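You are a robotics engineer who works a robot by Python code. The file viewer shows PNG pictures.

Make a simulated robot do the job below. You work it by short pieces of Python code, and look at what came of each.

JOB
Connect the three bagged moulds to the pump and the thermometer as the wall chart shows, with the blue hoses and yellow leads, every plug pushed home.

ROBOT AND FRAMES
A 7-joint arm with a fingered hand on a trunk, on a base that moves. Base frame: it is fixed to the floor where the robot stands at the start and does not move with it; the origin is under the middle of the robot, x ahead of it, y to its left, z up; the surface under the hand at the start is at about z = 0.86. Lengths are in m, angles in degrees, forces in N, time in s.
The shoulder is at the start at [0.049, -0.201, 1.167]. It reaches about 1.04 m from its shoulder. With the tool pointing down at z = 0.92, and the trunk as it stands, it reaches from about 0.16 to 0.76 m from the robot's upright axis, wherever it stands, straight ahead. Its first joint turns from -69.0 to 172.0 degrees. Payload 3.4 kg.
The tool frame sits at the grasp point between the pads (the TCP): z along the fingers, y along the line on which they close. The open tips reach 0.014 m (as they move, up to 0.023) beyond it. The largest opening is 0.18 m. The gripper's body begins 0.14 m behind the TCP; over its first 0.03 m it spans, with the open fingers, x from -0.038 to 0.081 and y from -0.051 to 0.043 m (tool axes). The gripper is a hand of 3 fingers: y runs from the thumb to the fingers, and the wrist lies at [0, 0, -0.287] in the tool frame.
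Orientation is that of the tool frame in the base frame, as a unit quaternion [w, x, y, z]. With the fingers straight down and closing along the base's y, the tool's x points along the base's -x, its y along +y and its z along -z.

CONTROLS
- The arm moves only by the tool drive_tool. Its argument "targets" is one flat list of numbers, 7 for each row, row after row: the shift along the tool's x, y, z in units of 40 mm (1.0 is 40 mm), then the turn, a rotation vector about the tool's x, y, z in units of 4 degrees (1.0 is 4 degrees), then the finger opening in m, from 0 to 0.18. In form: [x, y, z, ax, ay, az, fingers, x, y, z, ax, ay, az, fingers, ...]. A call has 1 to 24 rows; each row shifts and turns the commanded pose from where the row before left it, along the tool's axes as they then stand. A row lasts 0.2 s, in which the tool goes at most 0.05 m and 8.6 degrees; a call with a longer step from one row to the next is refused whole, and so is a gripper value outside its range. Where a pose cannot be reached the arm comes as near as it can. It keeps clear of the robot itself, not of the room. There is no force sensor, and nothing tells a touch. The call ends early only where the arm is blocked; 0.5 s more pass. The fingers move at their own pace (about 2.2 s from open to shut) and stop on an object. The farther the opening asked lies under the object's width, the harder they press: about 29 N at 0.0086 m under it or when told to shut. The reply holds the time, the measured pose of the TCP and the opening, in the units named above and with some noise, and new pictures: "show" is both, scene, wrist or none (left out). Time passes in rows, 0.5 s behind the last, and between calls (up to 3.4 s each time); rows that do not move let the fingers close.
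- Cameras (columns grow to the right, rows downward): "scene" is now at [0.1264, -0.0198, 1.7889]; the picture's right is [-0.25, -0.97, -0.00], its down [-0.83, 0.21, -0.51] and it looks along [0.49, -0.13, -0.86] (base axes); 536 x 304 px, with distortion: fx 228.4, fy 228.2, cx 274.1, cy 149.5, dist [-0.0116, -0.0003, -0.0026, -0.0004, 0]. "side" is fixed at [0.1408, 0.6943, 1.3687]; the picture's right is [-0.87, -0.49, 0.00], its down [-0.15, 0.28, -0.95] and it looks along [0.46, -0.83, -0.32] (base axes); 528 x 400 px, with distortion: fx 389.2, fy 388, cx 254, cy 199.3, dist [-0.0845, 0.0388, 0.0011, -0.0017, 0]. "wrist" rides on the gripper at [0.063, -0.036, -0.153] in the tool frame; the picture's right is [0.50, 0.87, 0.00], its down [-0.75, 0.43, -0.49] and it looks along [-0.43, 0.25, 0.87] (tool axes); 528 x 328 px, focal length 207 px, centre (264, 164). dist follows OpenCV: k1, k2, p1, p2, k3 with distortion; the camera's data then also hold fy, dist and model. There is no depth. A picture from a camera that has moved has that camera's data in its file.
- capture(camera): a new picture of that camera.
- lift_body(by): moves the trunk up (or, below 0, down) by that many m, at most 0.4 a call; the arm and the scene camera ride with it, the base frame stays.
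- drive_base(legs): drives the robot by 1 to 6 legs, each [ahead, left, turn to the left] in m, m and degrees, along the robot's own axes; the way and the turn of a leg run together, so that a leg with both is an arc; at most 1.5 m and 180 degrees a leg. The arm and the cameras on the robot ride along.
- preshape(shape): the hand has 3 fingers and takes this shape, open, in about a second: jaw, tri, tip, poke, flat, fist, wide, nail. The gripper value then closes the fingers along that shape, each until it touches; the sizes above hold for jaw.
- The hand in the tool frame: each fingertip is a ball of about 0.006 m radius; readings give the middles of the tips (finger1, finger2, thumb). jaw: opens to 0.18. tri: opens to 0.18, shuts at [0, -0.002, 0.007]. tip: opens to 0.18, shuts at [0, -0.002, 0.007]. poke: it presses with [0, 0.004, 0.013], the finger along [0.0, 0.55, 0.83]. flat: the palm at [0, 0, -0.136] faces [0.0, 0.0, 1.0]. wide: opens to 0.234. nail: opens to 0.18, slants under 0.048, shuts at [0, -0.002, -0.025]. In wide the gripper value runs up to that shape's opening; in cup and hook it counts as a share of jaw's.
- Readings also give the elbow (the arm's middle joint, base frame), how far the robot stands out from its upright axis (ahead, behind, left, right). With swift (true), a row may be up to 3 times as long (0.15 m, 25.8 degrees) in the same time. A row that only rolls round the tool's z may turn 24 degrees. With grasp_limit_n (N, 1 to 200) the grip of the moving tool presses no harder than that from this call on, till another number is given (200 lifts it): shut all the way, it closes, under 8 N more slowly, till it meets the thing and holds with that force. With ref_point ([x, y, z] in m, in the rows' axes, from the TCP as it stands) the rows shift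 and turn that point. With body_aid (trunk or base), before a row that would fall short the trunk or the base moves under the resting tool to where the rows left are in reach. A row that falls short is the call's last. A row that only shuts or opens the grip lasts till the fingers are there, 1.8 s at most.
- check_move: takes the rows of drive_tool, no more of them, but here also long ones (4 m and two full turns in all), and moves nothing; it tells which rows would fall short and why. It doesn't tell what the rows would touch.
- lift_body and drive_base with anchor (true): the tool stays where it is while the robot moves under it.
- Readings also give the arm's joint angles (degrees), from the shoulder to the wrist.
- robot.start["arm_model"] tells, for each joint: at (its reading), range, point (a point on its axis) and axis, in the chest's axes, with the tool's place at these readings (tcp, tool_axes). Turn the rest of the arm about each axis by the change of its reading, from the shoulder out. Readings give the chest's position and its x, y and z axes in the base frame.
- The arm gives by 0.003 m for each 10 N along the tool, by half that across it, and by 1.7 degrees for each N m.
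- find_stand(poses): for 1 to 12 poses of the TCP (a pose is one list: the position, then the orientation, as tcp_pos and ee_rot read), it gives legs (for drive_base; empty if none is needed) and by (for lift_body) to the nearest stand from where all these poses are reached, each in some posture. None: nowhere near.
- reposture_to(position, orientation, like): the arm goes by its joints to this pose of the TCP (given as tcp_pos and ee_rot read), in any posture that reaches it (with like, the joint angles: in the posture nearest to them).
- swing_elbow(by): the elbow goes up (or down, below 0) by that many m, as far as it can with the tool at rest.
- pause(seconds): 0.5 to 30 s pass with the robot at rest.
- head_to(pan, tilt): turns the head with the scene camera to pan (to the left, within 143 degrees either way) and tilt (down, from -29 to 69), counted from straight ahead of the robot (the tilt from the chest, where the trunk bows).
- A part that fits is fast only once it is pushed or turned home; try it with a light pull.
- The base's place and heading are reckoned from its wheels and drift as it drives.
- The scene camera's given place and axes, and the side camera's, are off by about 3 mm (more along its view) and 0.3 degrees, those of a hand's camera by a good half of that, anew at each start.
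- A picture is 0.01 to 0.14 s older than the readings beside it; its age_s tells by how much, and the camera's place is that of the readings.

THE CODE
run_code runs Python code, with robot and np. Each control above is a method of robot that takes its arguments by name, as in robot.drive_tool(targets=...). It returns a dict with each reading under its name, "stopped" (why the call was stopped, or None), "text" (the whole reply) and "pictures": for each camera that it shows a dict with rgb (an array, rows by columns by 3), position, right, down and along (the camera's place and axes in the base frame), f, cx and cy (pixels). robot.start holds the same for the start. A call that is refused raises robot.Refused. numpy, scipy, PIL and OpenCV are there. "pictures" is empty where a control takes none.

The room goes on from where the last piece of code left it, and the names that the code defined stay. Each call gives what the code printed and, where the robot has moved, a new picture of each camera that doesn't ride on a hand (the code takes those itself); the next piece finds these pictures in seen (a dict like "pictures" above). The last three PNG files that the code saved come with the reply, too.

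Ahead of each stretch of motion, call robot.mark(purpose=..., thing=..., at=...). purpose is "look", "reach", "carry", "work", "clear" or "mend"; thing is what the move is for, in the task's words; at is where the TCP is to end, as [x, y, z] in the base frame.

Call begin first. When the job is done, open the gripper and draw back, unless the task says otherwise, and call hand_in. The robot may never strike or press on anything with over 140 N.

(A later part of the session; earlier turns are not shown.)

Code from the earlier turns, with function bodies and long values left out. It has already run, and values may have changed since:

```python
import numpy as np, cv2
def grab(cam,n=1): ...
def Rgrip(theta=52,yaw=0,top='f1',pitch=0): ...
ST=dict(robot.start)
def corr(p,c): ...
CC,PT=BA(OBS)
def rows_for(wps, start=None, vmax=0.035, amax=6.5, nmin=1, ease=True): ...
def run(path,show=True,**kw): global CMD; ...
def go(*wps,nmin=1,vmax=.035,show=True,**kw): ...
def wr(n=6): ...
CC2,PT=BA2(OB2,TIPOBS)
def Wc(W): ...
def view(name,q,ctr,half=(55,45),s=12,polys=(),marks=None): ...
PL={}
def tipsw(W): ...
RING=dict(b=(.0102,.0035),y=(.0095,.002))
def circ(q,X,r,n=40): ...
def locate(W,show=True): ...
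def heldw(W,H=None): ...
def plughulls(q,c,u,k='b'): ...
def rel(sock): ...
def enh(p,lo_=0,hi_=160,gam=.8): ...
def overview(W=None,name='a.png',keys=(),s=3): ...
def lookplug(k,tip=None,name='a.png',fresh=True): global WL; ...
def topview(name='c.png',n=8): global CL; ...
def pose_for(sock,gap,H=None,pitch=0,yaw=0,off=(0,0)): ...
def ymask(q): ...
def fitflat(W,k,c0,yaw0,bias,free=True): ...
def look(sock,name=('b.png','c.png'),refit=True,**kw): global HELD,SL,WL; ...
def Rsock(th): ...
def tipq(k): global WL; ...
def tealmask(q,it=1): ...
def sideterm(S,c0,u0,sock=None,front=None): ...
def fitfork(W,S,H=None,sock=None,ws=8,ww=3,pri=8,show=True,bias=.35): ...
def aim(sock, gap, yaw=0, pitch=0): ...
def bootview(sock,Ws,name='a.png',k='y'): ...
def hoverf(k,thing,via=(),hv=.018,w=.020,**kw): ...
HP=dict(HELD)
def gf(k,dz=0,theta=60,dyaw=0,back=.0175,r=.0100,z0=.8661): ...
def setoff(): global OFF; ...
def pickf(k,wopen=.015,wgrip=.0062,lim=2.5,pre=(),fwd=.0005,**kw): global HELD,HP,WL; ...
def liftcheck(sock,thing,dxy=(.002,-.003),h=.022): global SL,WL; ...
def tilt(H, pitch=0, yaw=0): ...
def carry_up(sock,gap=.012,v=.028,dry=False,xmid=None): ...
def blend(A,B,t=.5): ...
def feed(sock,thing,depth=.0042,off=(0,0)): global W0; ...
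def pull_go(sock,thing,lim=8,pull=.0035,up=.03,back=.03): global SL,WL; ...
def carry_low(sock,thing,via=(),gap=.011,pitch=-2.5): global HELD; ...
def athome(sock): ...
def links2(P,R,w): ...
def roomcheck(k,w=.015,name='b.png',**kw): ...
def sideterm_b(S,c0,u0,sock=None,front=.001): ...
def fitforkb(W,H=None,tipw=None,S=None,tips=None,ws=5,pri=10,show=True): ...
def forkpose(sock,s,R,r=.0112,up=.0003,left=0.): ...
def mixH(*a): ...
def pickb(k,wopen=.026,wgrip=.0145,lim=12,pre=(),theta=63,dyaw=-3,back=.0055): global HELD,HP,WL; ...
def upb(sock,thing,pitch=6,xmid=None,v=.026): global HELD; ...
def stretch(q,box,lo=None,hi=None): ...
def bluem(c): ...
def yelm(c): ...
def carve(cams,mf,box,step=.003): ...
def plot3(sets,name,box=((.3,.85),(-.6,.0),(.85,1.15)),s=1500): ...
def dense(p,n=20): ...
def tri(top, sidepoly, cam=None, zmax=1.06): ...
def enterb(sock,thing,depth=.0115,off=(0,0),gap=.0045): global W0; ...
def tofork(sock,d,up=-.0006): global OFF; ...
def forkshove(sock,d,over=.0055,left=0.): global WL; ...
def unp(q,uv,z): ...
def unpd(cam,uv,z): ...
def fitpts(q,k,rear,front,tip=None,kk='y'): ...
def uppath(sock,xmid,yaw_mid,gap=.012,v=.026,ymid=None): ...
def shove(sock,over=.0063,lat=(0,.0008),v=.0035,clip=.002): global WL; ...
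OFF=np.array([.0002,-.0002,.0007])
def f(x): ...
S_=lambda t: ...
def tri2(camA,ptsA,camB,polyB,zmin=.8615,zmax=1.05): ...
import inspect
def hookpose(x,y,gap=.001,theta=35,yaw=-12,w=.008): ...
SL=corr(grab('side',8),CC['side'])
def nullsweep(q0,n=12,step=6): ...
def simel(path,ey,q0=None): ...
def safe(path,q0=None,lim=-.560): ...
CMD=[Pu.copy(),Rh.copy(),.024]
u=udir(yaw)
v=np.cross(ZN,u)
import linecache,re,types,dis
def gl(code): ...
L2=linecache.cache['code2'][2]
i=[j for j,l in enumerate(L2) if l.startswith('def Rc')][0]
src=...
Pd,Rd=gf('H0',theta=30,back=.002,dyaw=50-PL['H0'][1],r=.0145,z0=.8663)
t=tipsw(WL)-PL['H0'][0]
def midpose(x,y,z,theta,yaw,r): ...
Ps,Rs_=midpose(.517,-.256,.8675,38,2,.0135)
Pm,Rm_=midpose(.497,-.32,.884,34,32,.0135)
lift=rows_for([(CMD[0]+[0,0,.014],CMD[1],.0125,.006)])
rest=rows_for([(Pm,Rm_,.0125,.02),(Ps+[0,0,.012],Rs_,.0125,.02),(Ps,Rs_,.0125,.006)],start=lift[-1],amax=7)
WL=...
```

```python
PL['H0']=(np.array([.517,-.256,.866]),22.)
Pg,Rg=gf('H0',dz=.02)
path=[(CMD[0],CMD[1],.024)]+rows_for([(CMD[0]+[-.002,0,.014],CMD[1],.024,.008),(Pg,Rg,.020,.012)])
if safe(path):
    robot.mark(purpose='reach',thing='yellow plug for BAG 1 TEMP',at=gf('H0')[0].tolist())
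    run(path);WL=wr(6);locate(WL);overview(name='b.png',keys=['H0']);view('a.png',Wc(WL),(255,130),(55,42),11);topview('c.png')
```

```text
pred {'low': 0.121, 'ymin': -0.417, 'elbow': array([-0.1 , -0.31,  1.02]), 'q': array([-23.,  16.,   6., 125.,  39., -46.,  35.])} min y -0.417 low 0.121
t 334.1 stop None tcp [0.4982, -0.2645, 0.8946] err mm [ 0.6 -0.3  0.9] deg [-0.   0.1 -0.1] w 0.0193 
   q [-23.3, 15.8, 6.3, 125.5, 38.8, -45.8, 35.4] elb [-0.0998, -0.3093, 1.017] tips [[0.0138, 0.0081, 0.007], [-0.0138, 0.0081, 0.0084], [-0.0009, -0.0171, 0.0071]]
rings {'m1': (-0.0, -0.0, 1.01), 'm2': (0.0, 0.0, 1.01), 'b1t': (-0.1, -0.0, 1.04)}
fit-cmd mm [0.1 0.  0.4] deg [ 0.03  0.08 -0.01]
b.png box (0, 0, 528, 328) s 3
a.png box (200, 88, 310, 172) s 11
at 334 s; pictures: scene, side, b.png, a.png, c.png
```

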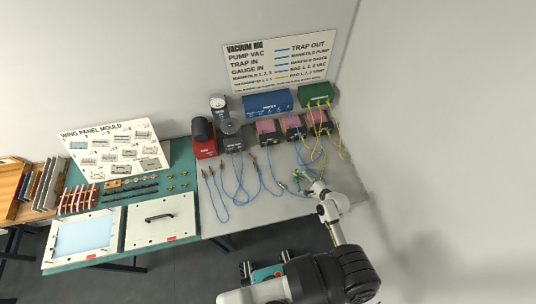

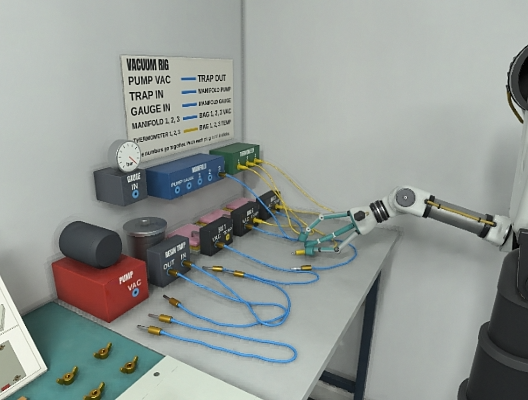

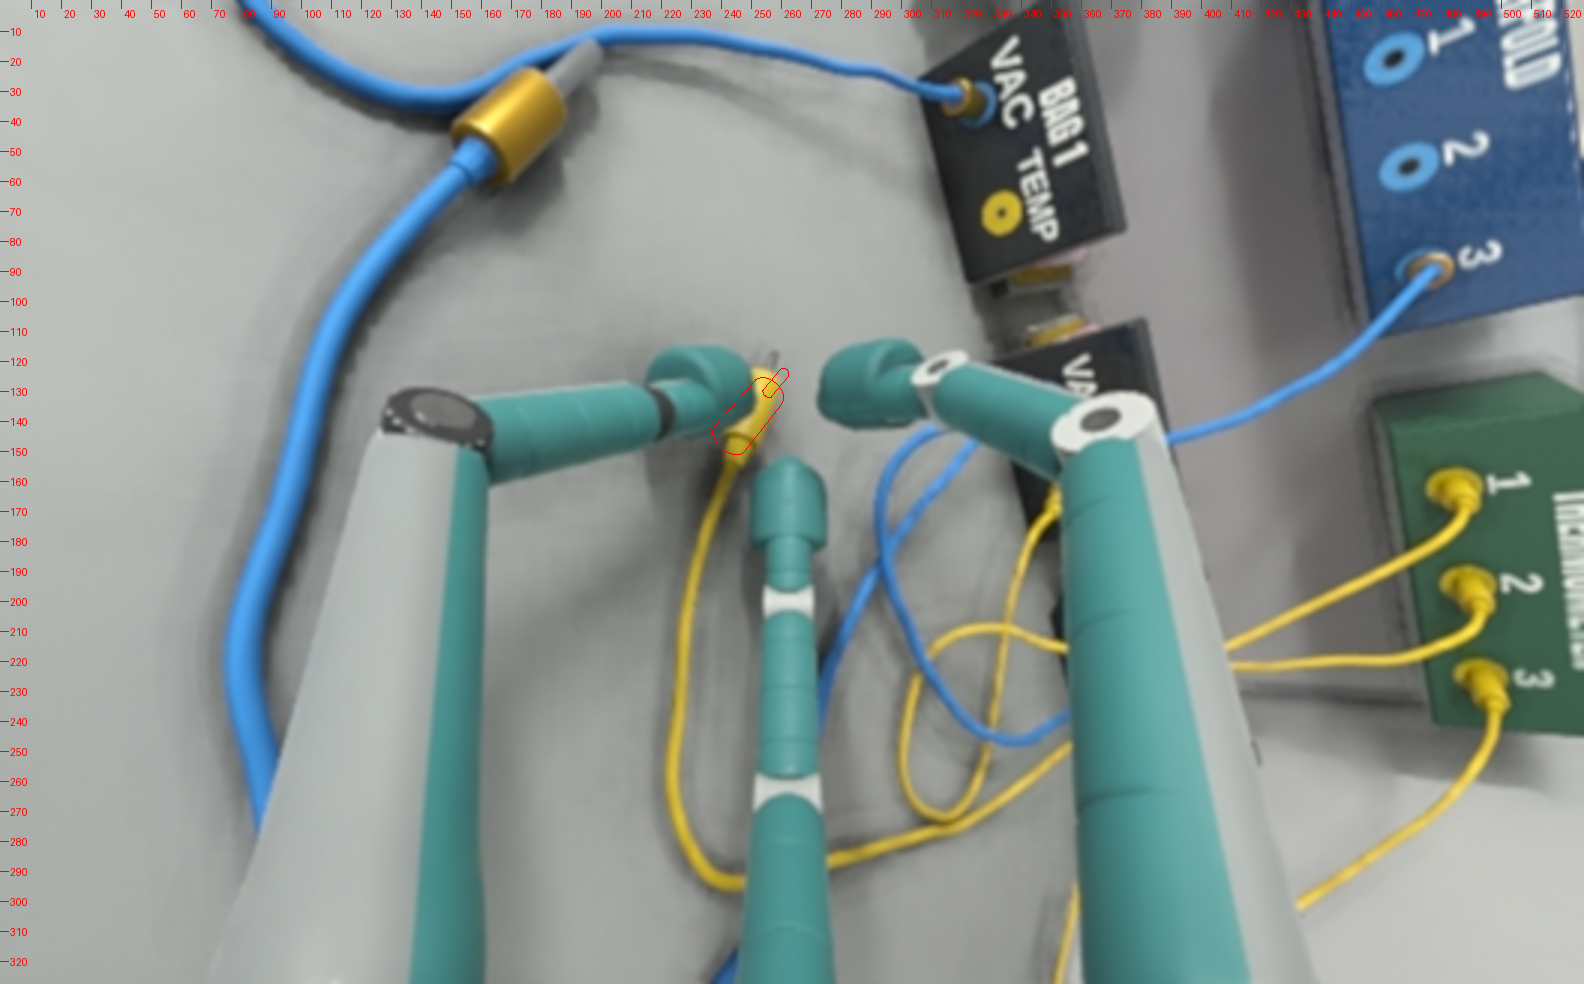

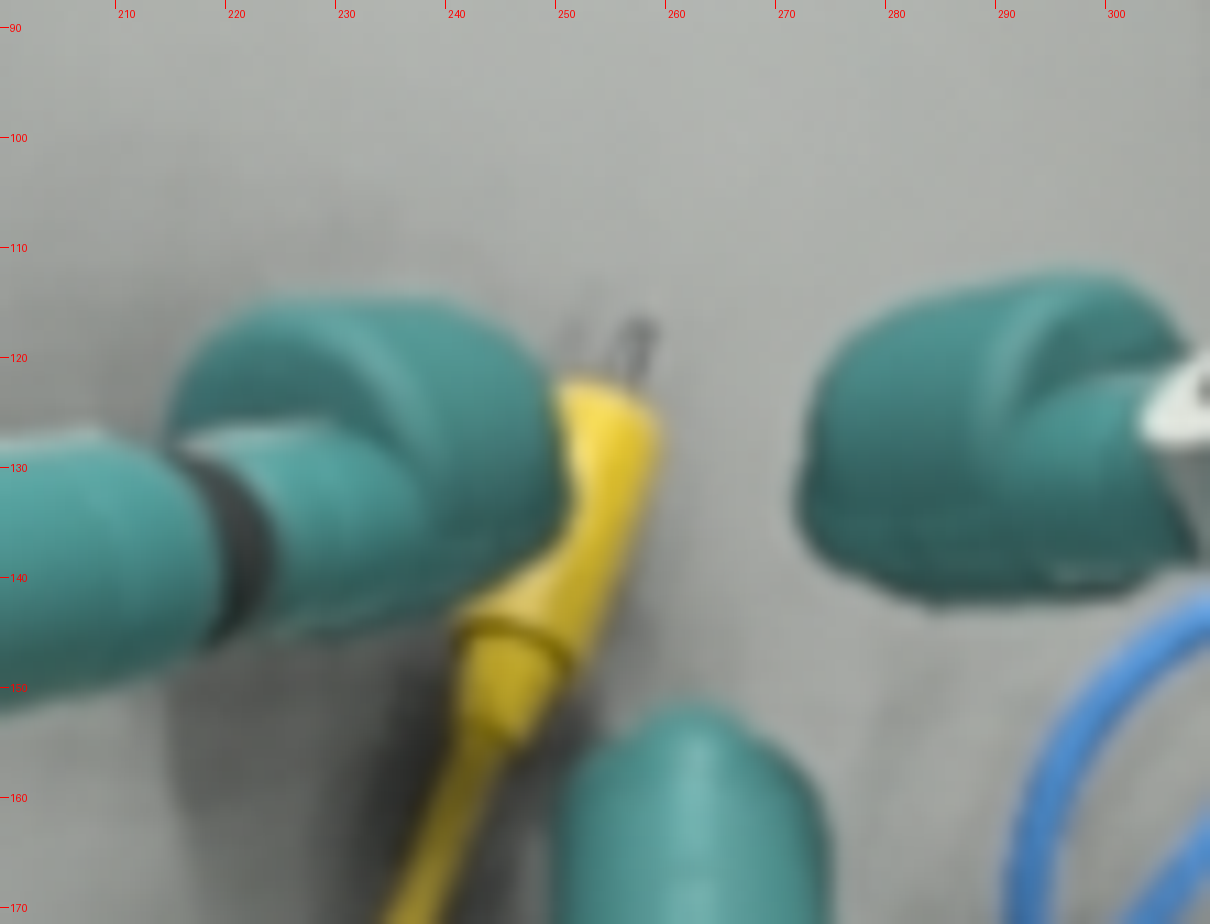

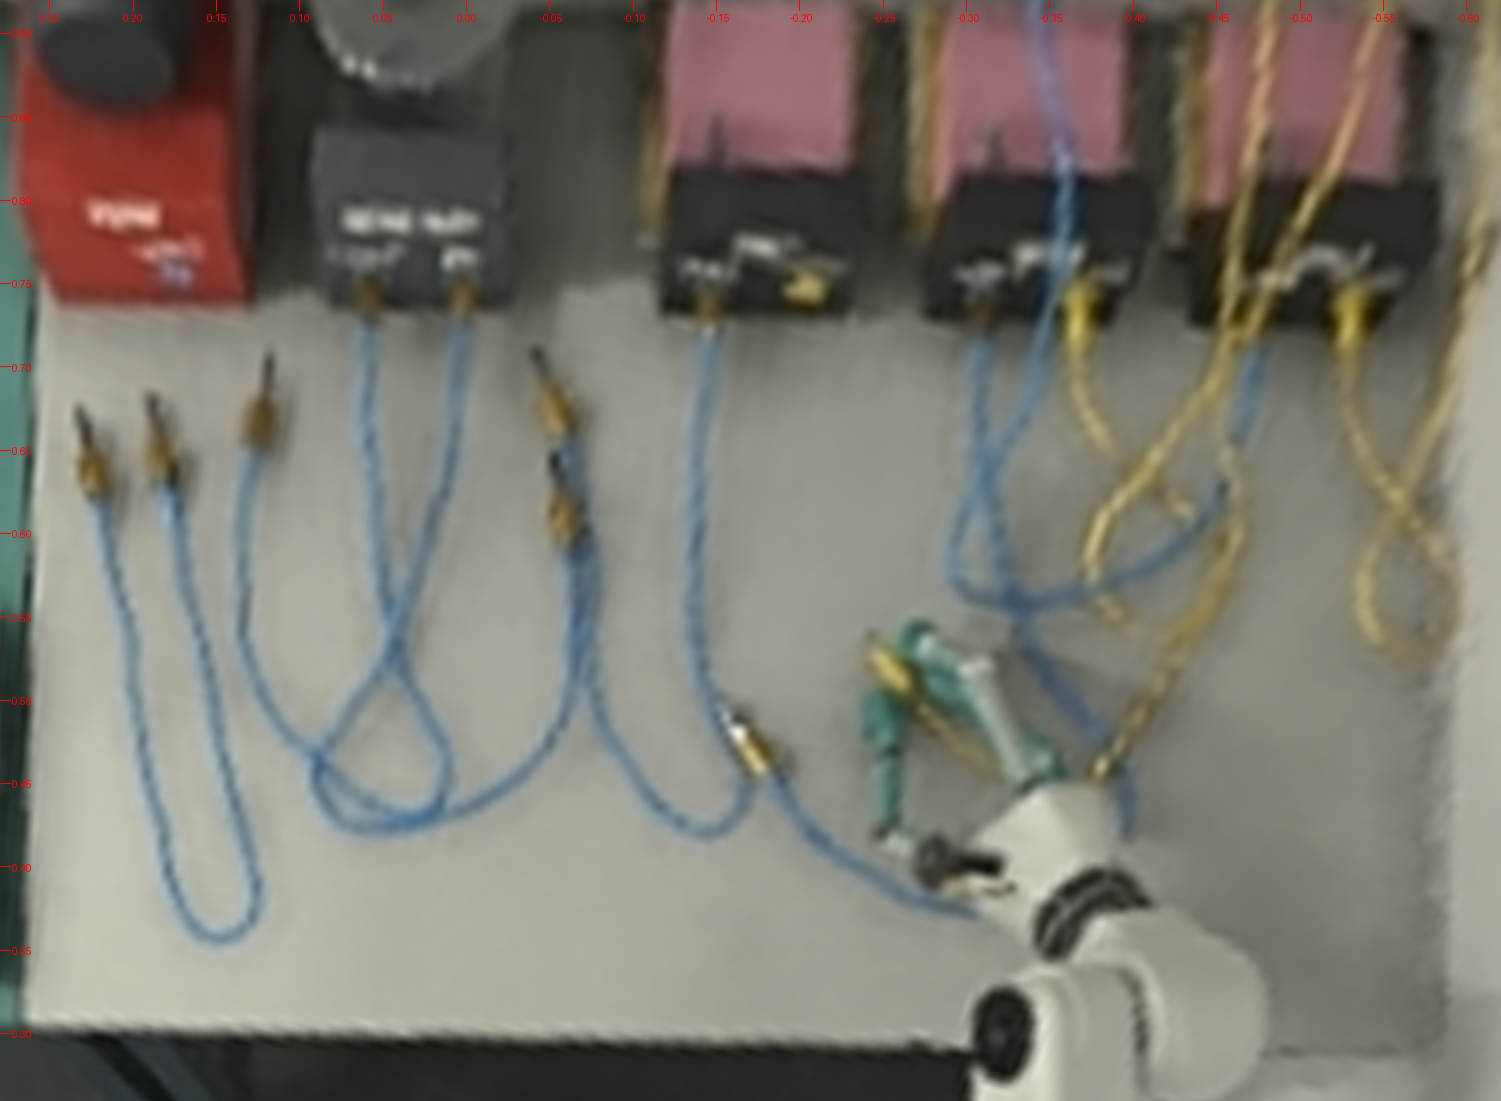

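```python
PL['H0']=(np.array([.518,-.254,.866]),37.);lookplug('H0',fresh=False);x,e=fitflat(WL,'H0',*PL['H0'],.35);print(x,e)
PLs=PL['H0'];fitpts(Wc(WL),'H0',(245.8,146.3),(254.5,126),(257.5,117.5));print(PLs,PL['H0'])
setoff();Pg,Rg=gf('H0');safe(rows_for([(Pg+[0,0,.008],Rg,.015),(Pg,Rg,.015)]))
```

```text
H0 (array([ 0.5194, -0.2555,  0.866 ]), np.float64(39.027741768455414)) moved mm [ 1.4 -1.5  0. ]
a.png box (201, 88, 311, 172) s 11
[ 0.5193 -0.255  39.1115 -0.5527] 0.1074822083430738
H0 [ 0.5192 -0.2544 37.4136] [ 0.1 -0.  -0.2  0.   0.2  0. ]
(array([ 0.5194, -0.2555,  0.866 ]), np.float64(39.027741768455414)) (array([ 0.5192, -0.2544,  0.866 ]), np.float64(37.41358681961345))
OFF [0.3978 0.385  0.4736]
pred {'low': 0.096, 'ymin': -0.485, 'elbow': array([-0.06, -0.41,  1.06]), 'q': array([-20.,  33.,   4., 117.,  67., -43.,  19.])} min y -0.485 low 0.096
at 334 s; pictures: a.png
```

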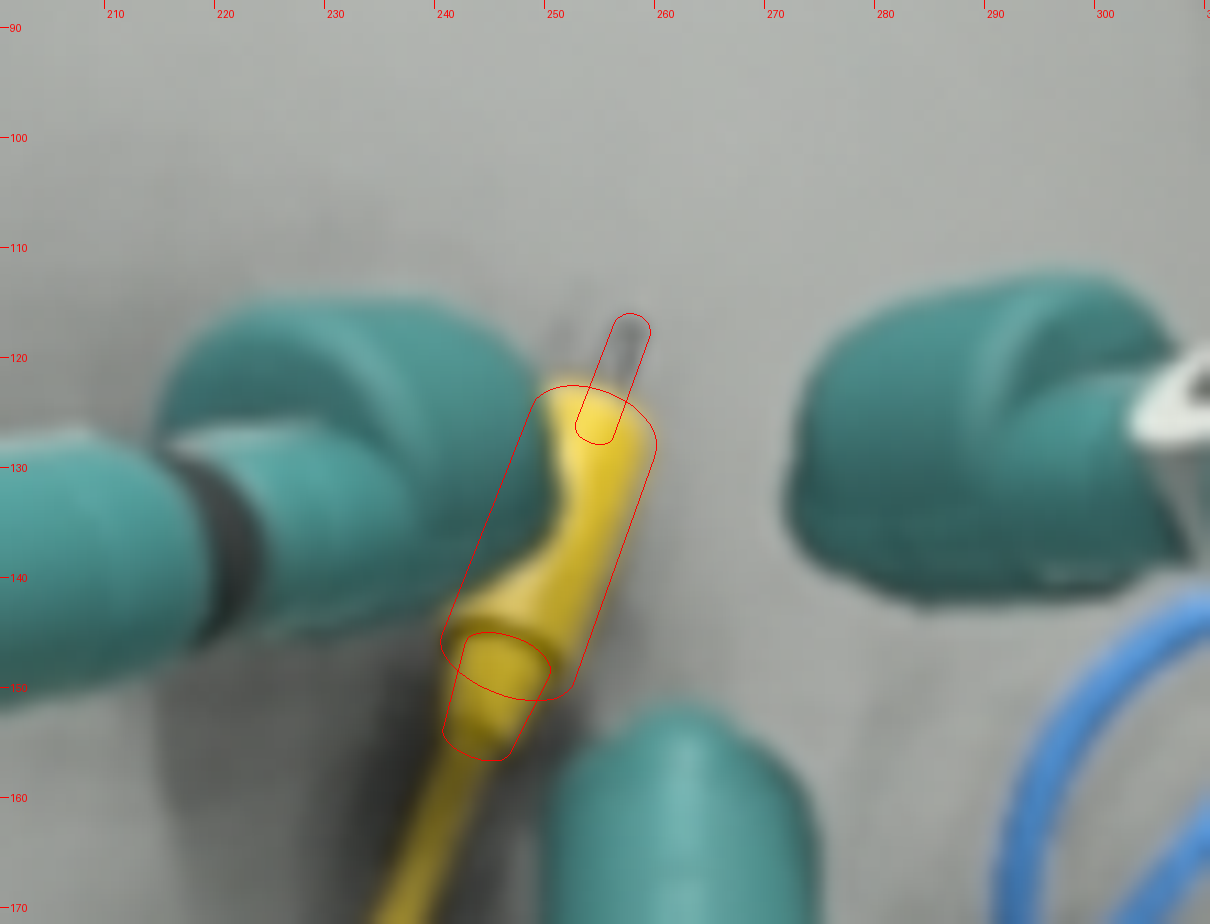

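```python
PL['H0']=(np.array([.5193,-.2548,.866]),38.5);Pg,Rg=gf('H0')
ok=pickf('H0',pre=[(Pg+[0,0,.010],Rg,.015,.012)]);print(ok)
```

```text
t 335.4 stop None tcp [0.502, -0.2676, 0.8771] err mm [-0.4  0.7  2.6] deg [-0.1  0.1  0. ] w 0.0143 
   q [-20.1, 33.5, 4.7, 116.8, 68.4, -43.6, 18.0] elb [-0.0585, -0.4168, 1.0602] tips [[0.0125, 0.0078, 0.0063], [-0.0118, 0.0085, 0.0072], [-0.0008, -0.0138, 0.007]]
t 336.1 stop None tcp [0.5024, -0.2681, 0.8752] err mm [-0.   0.2  1.7] deg [-0.1  0.1  0. ] w 0.0134 
   q [-19.9, 33.5, 4.5, 116.3, 68.5, -43.6, 17.8] elb [-0.0591, -0.4161, 1.0576] tips [[0.0069, 0.004, 0.0049], [-0.0082, 0.0053, 0.0062], [0.0, -0.0101, 0.0063]]
rings {'mP': (-0.0, 0.0, 1.01), 'mG': (-0.0, 0.0, 1.01), 'm1': (0.0, 0.1, 1.01), 'm2': (-0.0, 0.0, 1.01), 'b1t': (0.0, -0.0, 1.03)}
fit-cmd mm [0.2 0.3 0.8] deg [ 0.01  0.1  -0.03]
along [-13.  -18.1 -18.3] left [ 0.1 -8.6  8.9] z [878.7 867.3 866.8]
a.png box (225, 100, 305, 170) s 12
held c [ 3.2  2.  23. ] [0.434 0.25  0.865] hand z 0.8742761962806423
True
at 336 s; pictures: scene, side, a.png
```

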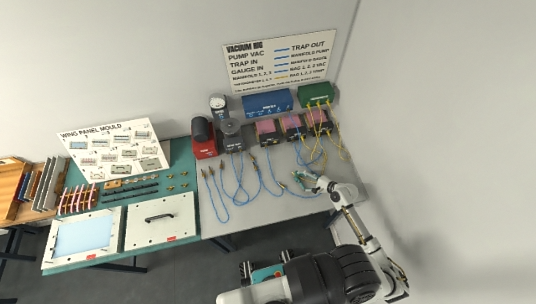

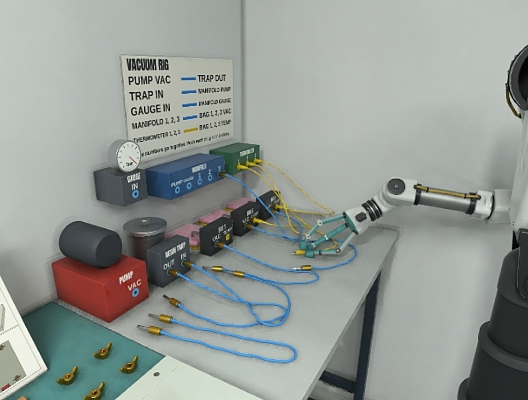

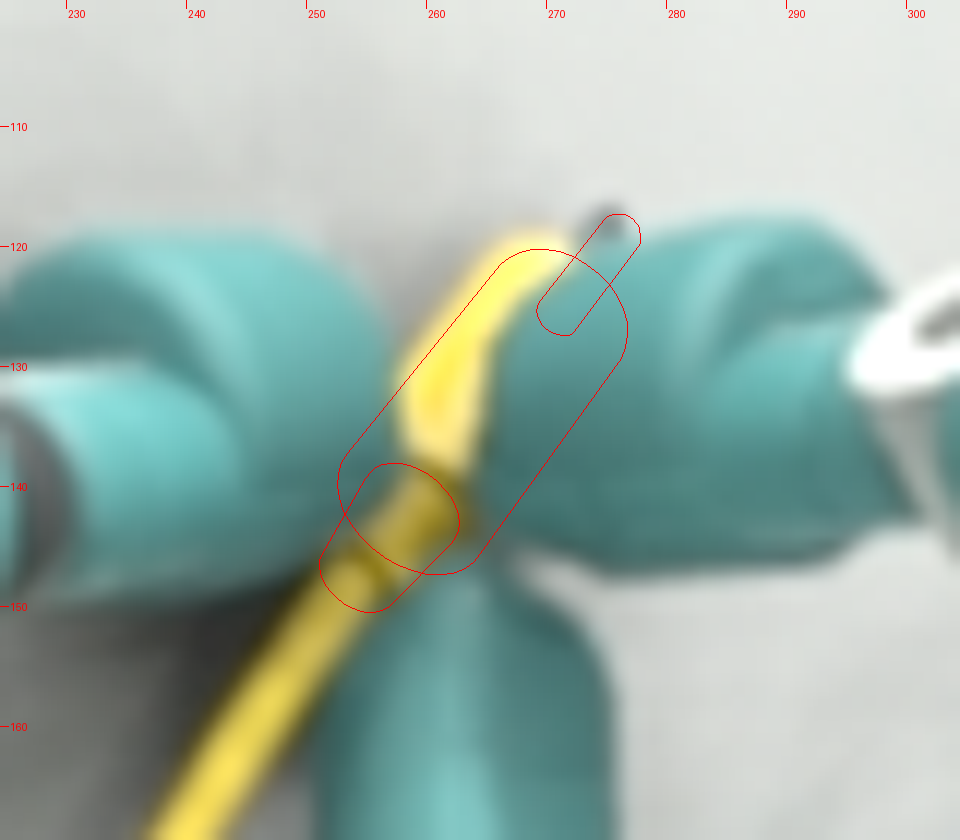

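```python
H1=dict(HP);w=CMD[2]
carry_low('b1t','yellow plug to BAG 1 TEMP',via=[(np.array([.535,-.232,.897]),Rgrip(60,20),w,.02),(np.array([.60,-.205,.903]),Rgrip(60,2),w,.022)])
overview(name='b.png');print(ST['width'],ST['fingertips'])
```

```text
{'low': 0.125, 'ymin': -0.243, 'elbow': array([ 0.06, -0.1 ,  1.  ]), 'q': array([  2., -16.,   3., 100., -10., -39.,  53.])} -0.49
t 339.3 stop None tcp [0.6708, -0.1969, 0.8986] err mm [0.3 0.8 0.2] deg [-0.1 -0.1 -0.1] w 0.0097 
   q [1.4, -11.4, -1.2, 100.0, -12.4, -38.8, 60.6] elb [0.0585, -0.1239, 0.9922] tips [[0.0061, 0.0032, 0.005], [-0.0082, 0.0053, 0.0062], [0.0001, -0.0102, 0.0071]]
rings {'m2': (0.0, 0.0, 1.01)}
fit-cmd mm [0.5 0.6 0. ] deg [-0.06 -0.01 -0.03]
tip-socket mm: along -10.5 left 0.3 up -0.2 | yaw -0.0 pitch 0.0
b.png box (228, 98, 308, 168) s 14
c.png box (209, 218, 265, 254) s 20
a.png box (255, 106, 291, 136) s 26
b.png box (0, 0, 528, 328) s 3
0.0097 [[0.0061, 0.0032, 0.005], [-0.0082, 0.0053, 0.0062], [0.0001, -0.0102, 0.0071]]
at 339 s; pictures: scene, side, c.png, a.png, b.png
```

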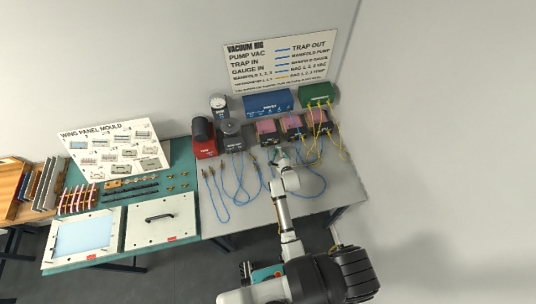

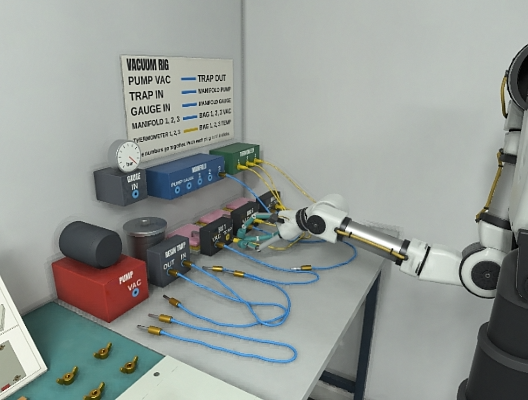

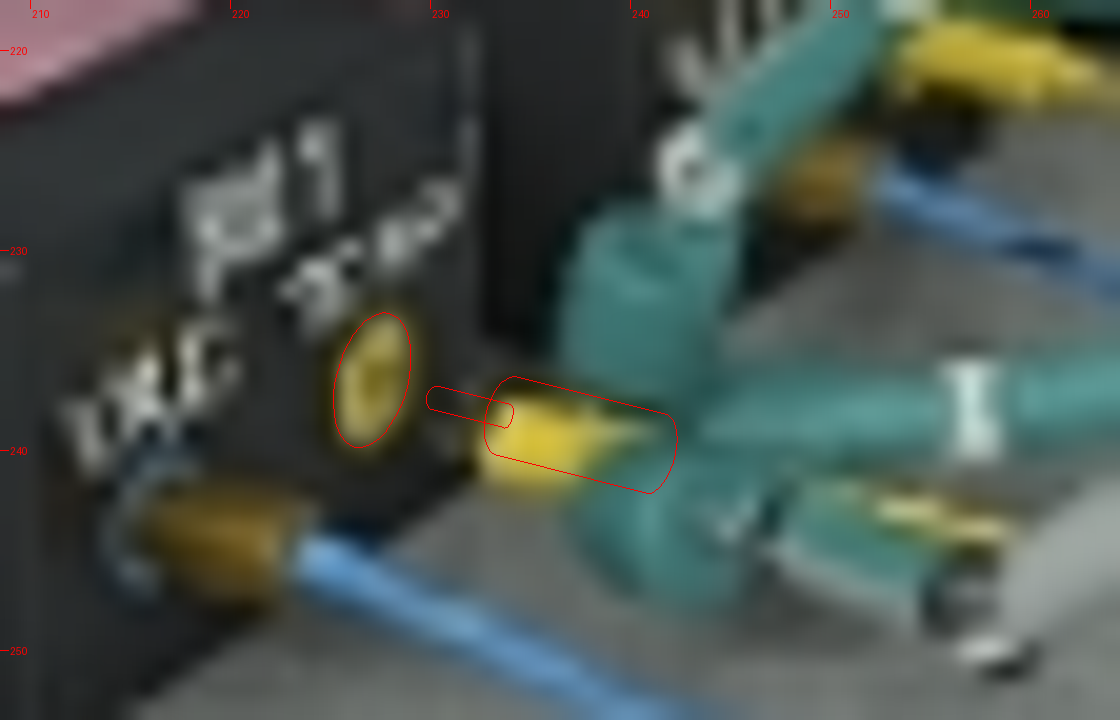

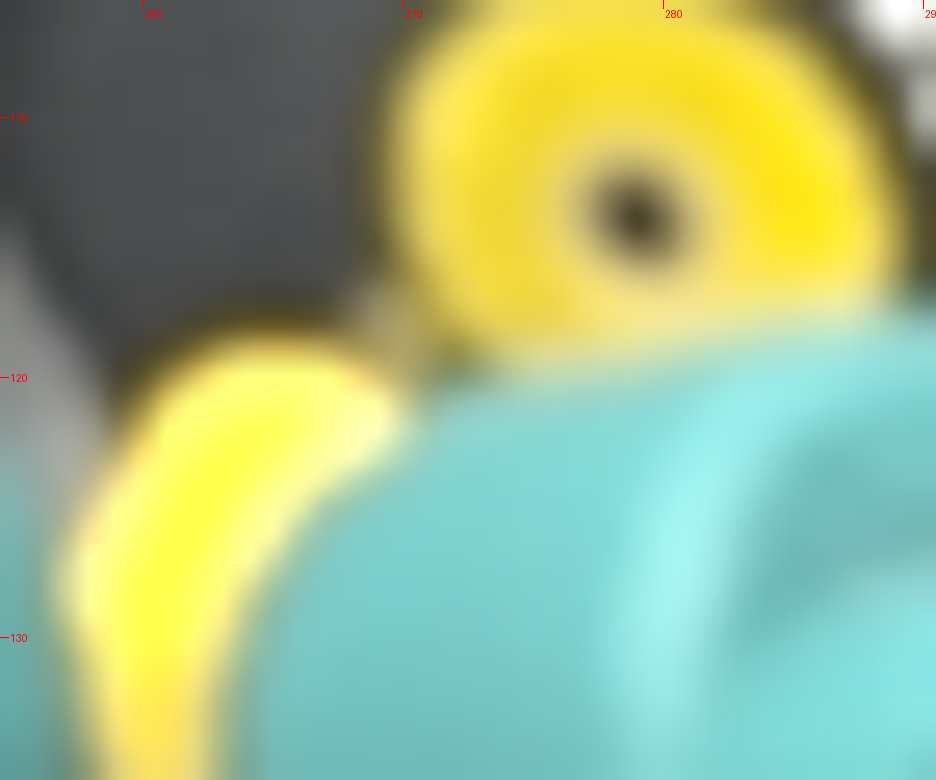

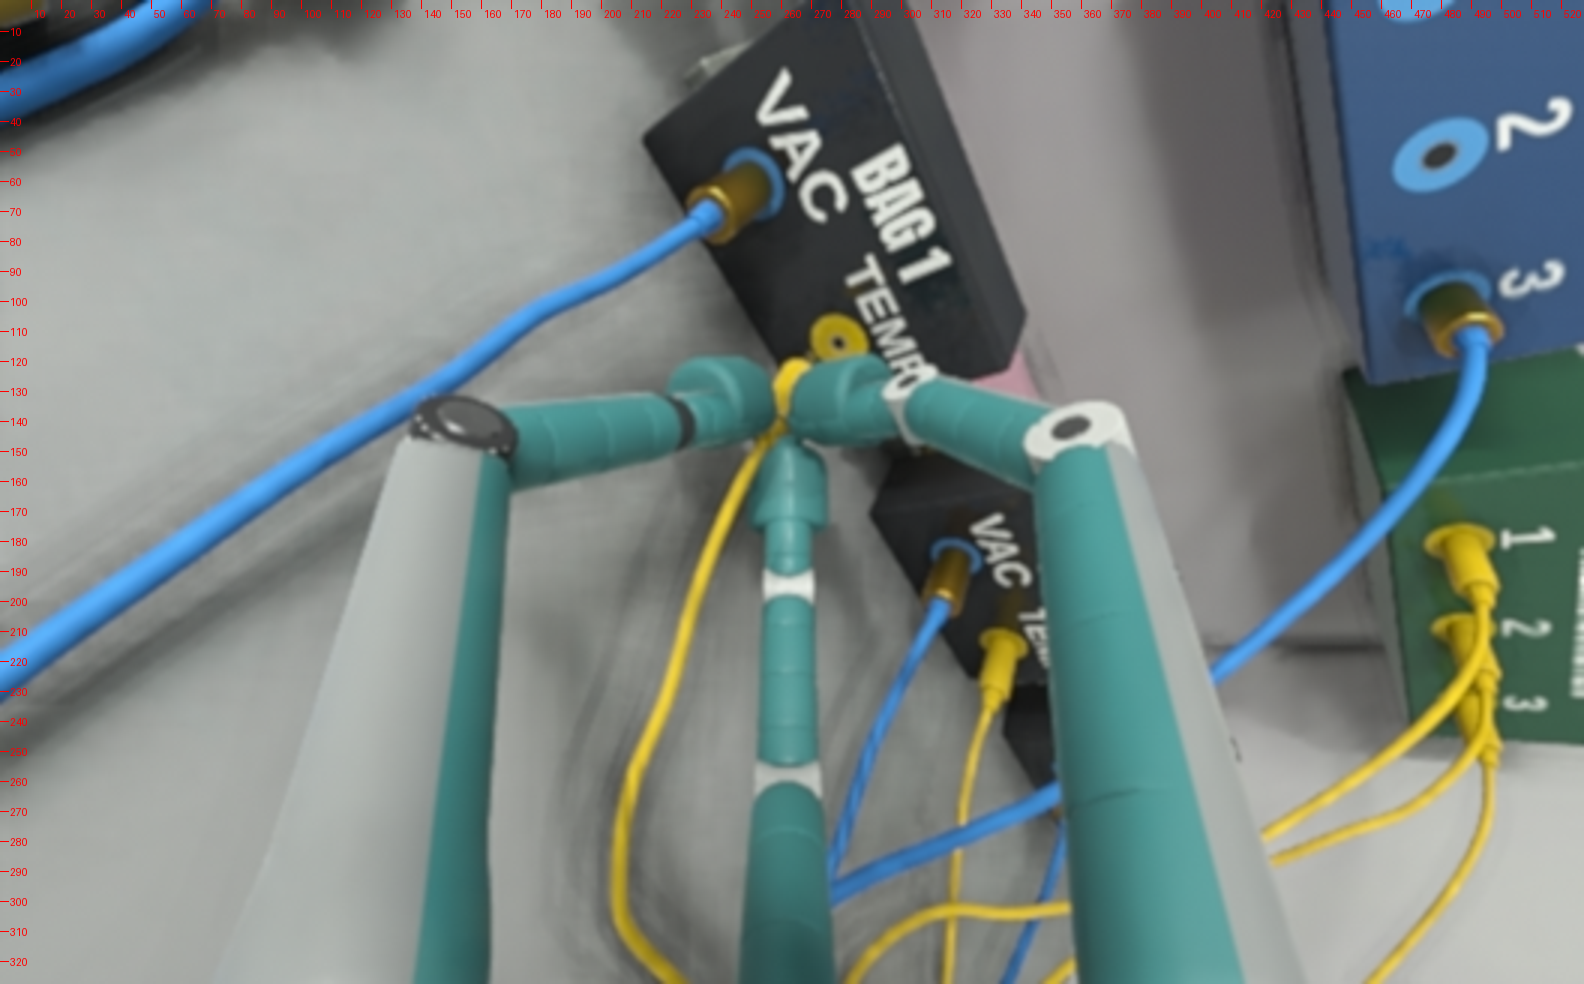

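```python
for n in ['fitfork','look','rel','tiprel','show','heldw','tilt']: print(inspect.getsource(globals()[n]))
for ws in (0,5):
    Hx=fitfork(WL,SL,H1,'b1t',pri=3,ws=ws,tipw=(269.6,117.9));HELD=Hx;rel('b1t')
```

```text
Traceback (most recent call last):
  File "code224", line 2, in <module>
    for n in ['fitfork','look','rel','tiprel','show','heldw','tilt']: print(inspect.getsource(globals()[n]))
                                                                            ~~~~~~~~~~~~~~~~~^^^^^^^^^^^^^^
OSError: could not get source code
at 339 s; pictures: none, as the robot has not moved
```

```python
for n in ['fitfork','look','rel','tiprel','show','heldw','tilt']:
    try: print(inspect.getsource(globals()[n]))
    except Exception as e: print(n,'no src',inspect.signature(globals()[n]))
for ws in (0,5):
    Hx=fitfork(WL,SL,H1,'b1t',pri=3,ws=ws,tipw=(269.6,117.9));HELD=Hx;rel('b1t')
```

```text
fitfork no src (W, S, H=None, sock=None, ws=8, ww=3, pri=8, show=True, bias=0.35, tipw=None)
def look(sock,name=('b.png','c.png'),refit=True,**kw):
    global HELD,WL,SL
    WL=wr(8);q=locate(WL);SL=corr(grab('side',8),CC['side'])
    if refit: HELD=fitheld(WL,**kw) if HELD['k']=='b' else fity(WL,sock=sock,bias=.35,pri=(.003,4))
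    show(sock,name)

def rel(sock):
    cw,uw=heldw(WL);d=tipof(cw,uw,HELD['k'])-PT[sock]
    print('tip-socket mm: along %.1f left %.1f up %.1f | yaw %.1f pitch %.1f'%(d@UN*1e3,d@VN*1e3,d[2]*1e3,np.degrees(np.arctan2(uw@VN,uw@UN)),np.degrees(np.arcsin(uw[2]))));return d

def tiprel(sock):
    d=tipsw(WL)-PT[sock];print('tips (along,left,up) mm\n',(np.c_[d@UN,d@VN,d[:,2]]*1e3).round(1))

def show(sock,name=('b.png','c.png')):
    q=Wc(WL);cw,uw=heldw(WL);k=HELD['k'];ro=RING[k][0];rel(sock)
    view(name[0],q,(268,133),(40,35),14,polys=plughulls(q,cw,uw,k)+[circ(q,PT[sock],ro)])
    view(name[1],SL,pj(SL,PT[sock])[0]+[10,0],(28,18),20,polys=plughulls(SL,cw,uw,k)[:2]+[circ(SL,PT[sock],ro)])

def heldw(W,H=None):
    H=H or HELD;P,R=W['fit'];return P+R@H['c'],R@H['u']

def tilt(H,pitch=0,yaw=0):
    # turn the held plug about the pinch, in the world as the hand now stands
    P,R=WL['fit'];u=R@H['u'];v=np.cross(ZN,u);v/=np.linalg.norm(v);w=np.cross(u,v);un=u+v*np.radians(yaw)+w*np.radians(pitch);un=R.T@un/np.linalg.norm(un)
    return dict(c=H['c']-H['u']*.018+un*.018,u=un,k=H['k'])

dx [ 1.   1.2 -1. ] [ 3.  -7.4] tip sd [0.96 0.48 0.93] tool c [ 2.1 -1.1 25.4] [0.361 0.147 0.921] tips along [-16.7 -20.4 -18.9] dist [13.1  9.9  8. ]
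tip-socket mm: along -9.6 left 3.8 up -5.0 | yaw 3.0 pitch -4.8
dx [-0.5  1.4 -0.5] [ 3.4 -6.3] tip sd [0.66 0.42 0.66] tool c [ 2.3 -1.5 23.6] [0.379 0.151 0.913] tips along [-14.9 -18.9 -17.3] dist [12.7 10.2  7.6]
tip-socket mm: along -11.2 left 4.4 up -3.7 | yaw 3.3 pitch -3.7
at 339 s; pictures: none, as the robot has not moved
```

```python
SL=corr(grab('side',16),CC['side'])
for ws in (5,10):
    HELD=fitfork(WL,SL,H1,'b1t',pri=4,ws=ws,tipw=(269.6,117.9));rel('b1t')
q=Wc(WL);cw,uw=heldw(WL)
view('b.png',enh(q,0,190),(266,132),(24,22),22,polys=plughulls(q,cw,uw,'y'))
view('c.png',enh(SL,10,170),(235,238),(14,9),42,polys=plughulls(SL,cw,uw,'y')[:2]+[circ(SL,PT['b1t'],RING['y'][0])])
view('a.png',enh(SL,10,120),(235,238),(14,9),42)
```

```text
dx [-0.5  1.4 -0.4] [ 3.4 -6.6] tip sd [0.66 0.42 0.67] tool c [ 2.3 -1.4 23.7] [0.374 0.148 0.916] tips along [-15.  -19.  -17.3] dist [12.6 10.1  7.6]
tip-socket mm: along -11.1 left 4.4 up -3.8 | yaw 3.3 pitch -4.1
dx [-1.   1.5 -0.2] [ 3.5 -6.3] tip sd [0.45 0.38 0.51] tool c [ 2.4 -1.5 23.1] [0.379 0.148 0.913] tips along [-14.4 -18.4 -16.7] dist [12.5 10.2  7.4]
tip-socket mm: along -11.7 left 4.6 up -3.4 | yaw 3.5 pitch -3.8
b.png box (242, 110, 290, 154) s 22
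c.png box (221, 229, 249, 247) s 42
a.png box (221, 229, 249, 247) s 42
at 339 s; pictures: b.png, c.png, a.png
```

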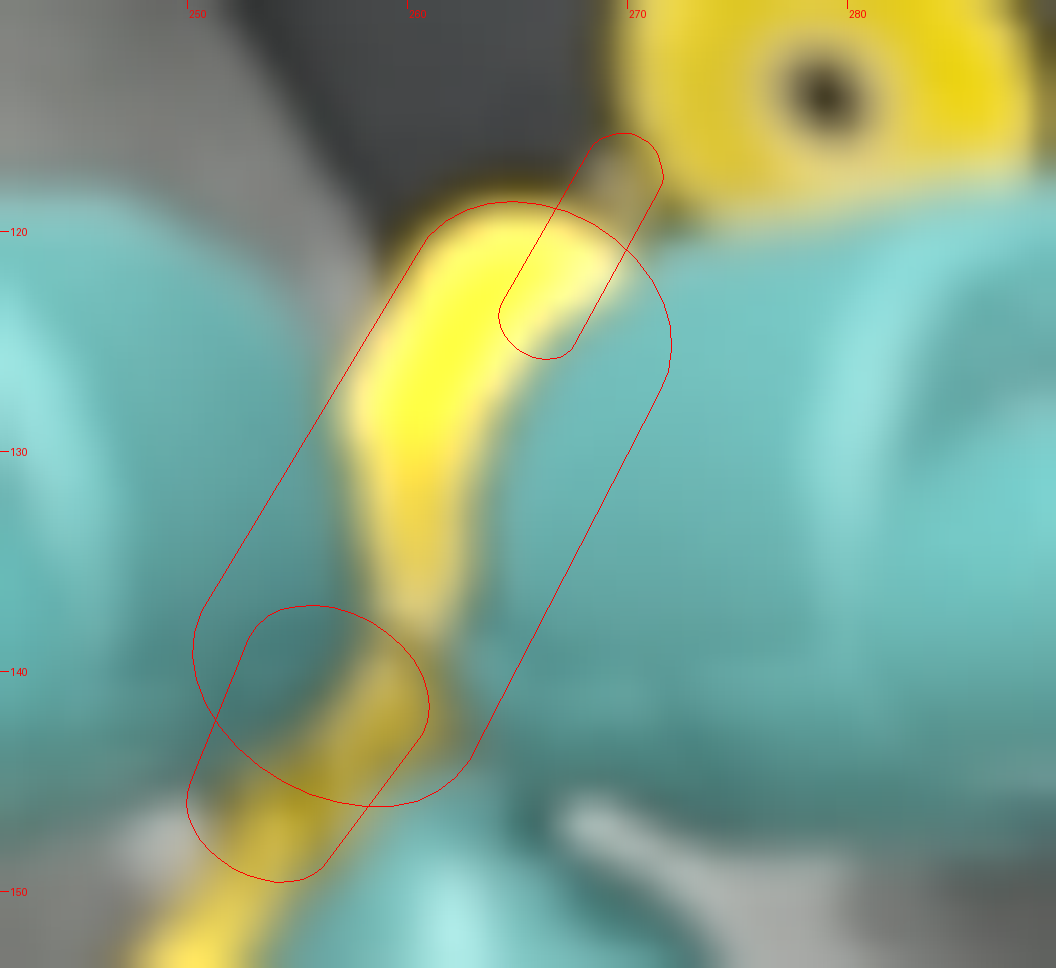

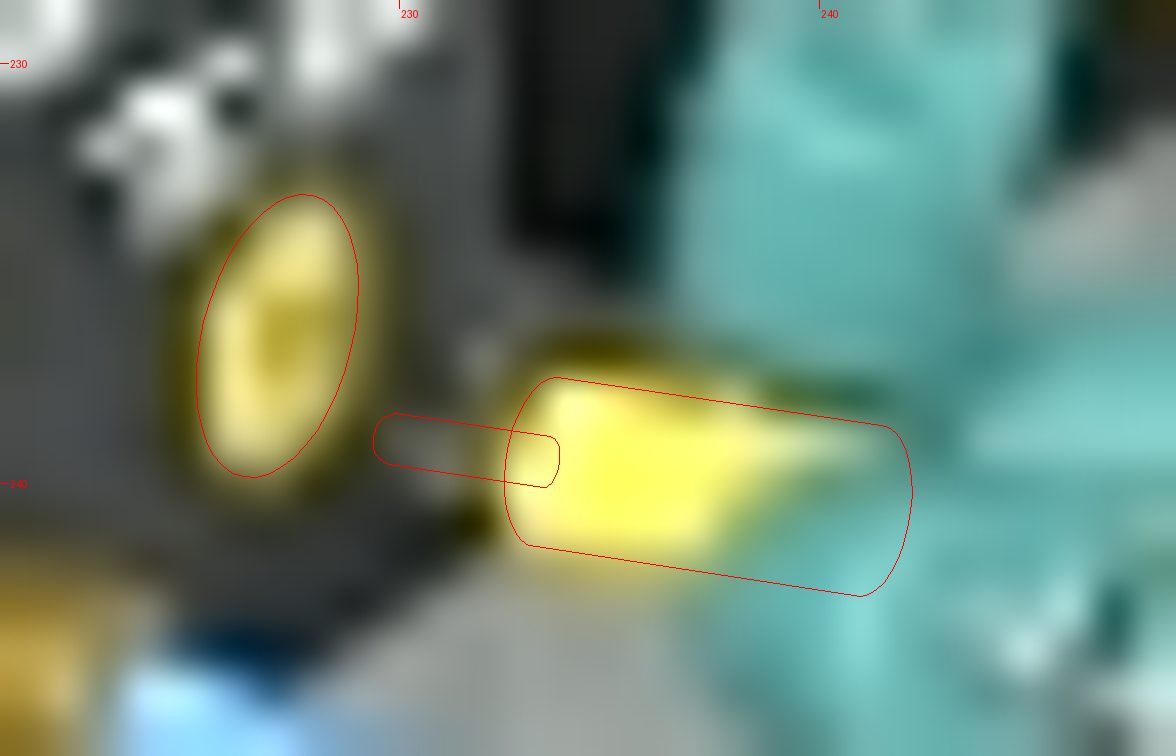

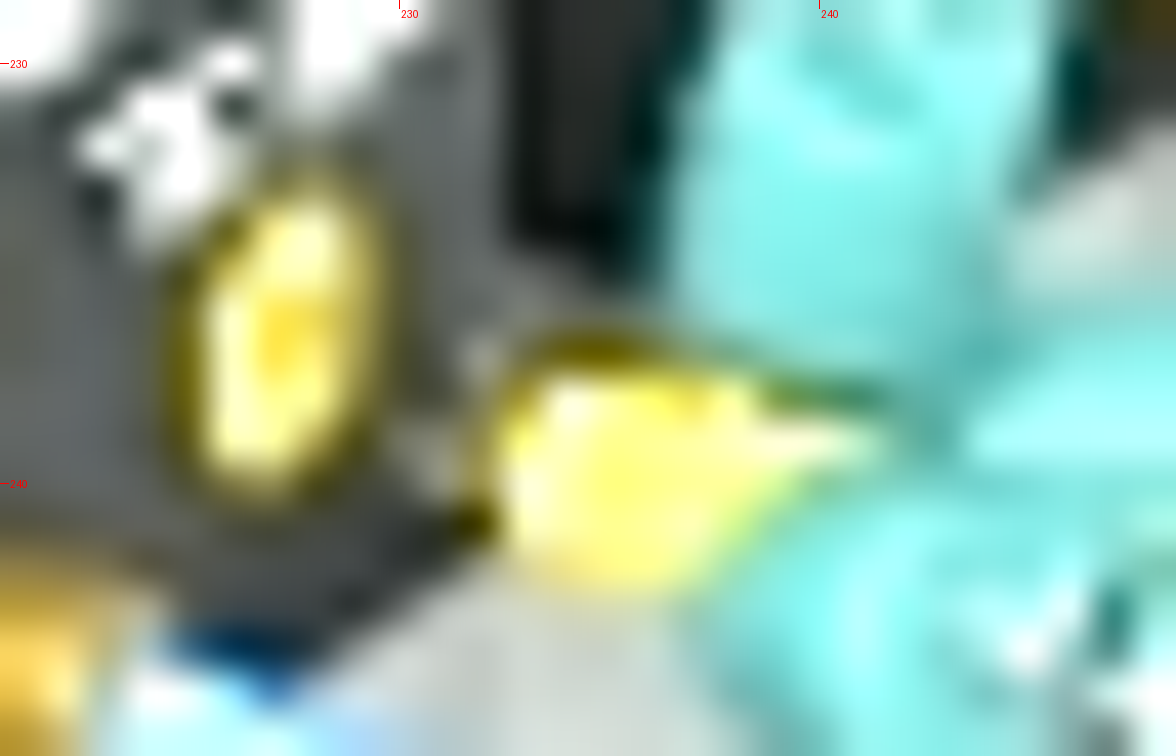

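```python
HELD=fitfork(WL,SL,H1,'b1t',pri=4,ws=6,tipw=(269.6,117.9));H2=dict(HELD)
Pp,Rp=pose_for('b1t',.0045);o=WL['fit'][0]-CMD[0]
robot.mark(purpose='carry',thing='yellow plug to BAG 1 TEMP',at=Pp.tolist())
go((Pp-o,Rp,CMD[2],.005));look('b1t',refit=False);view('a.png',enh(Wc(WL),0,170),(273,121),(18,15),26,polys=plughulls(Wc(WL),*heldw(WL),'y'));print(ST['fingertips'])
```

```text
dx [-0.7  1.5 -0.3] [ 3.4 -6.5] tip sd [0.6  0.41 0.62] tool c [ 2.3 -1.5 23.5] [0.376 0.148 0.915] tips along [-14.8 -18.8 -17.1] dist [12.6 10.2  7.5]
t 340.9 stop None tcp [0.6766, -0.1997, 0.8981] err mm [ 0.2 -0.2 -0.6] deg [ 0.2 -0.2  0.1] w 0.0104 
   q [0.3, -5.8, -7.0, 95.2, -25.2, -31.2, 81.3] elb [0.054, -0.1582, 0.9874] tips [[0.0042, 0.0029, 0.0058], [-0.0076, 0.0044, 0.006], [0.0007, -0.0105, 0.0054]]
rings {'m2': (0.0, -0.0, 1.01)}
fit-cmd mm [0.3 0.2 0.1] deg [ 0.12 -0.13  0.13]
tip-socket mm: along -4.7 left -0.3 up 0.2 | yaw 0.1 pitch 0.1
b.png box (228, 98, 308, 168) s 14
c.png box (209, 218, 265, 254) s 20
a.png box (255, 106, 291, 136) s 26
[[0.0042, 0.0029, 0.0058], [-0.0076, 0.0044, 0.006], [0.0007, -0.0105, 0.0054]]
at 341 s; pictures: scene, side, b.png, c.png, a.png
```

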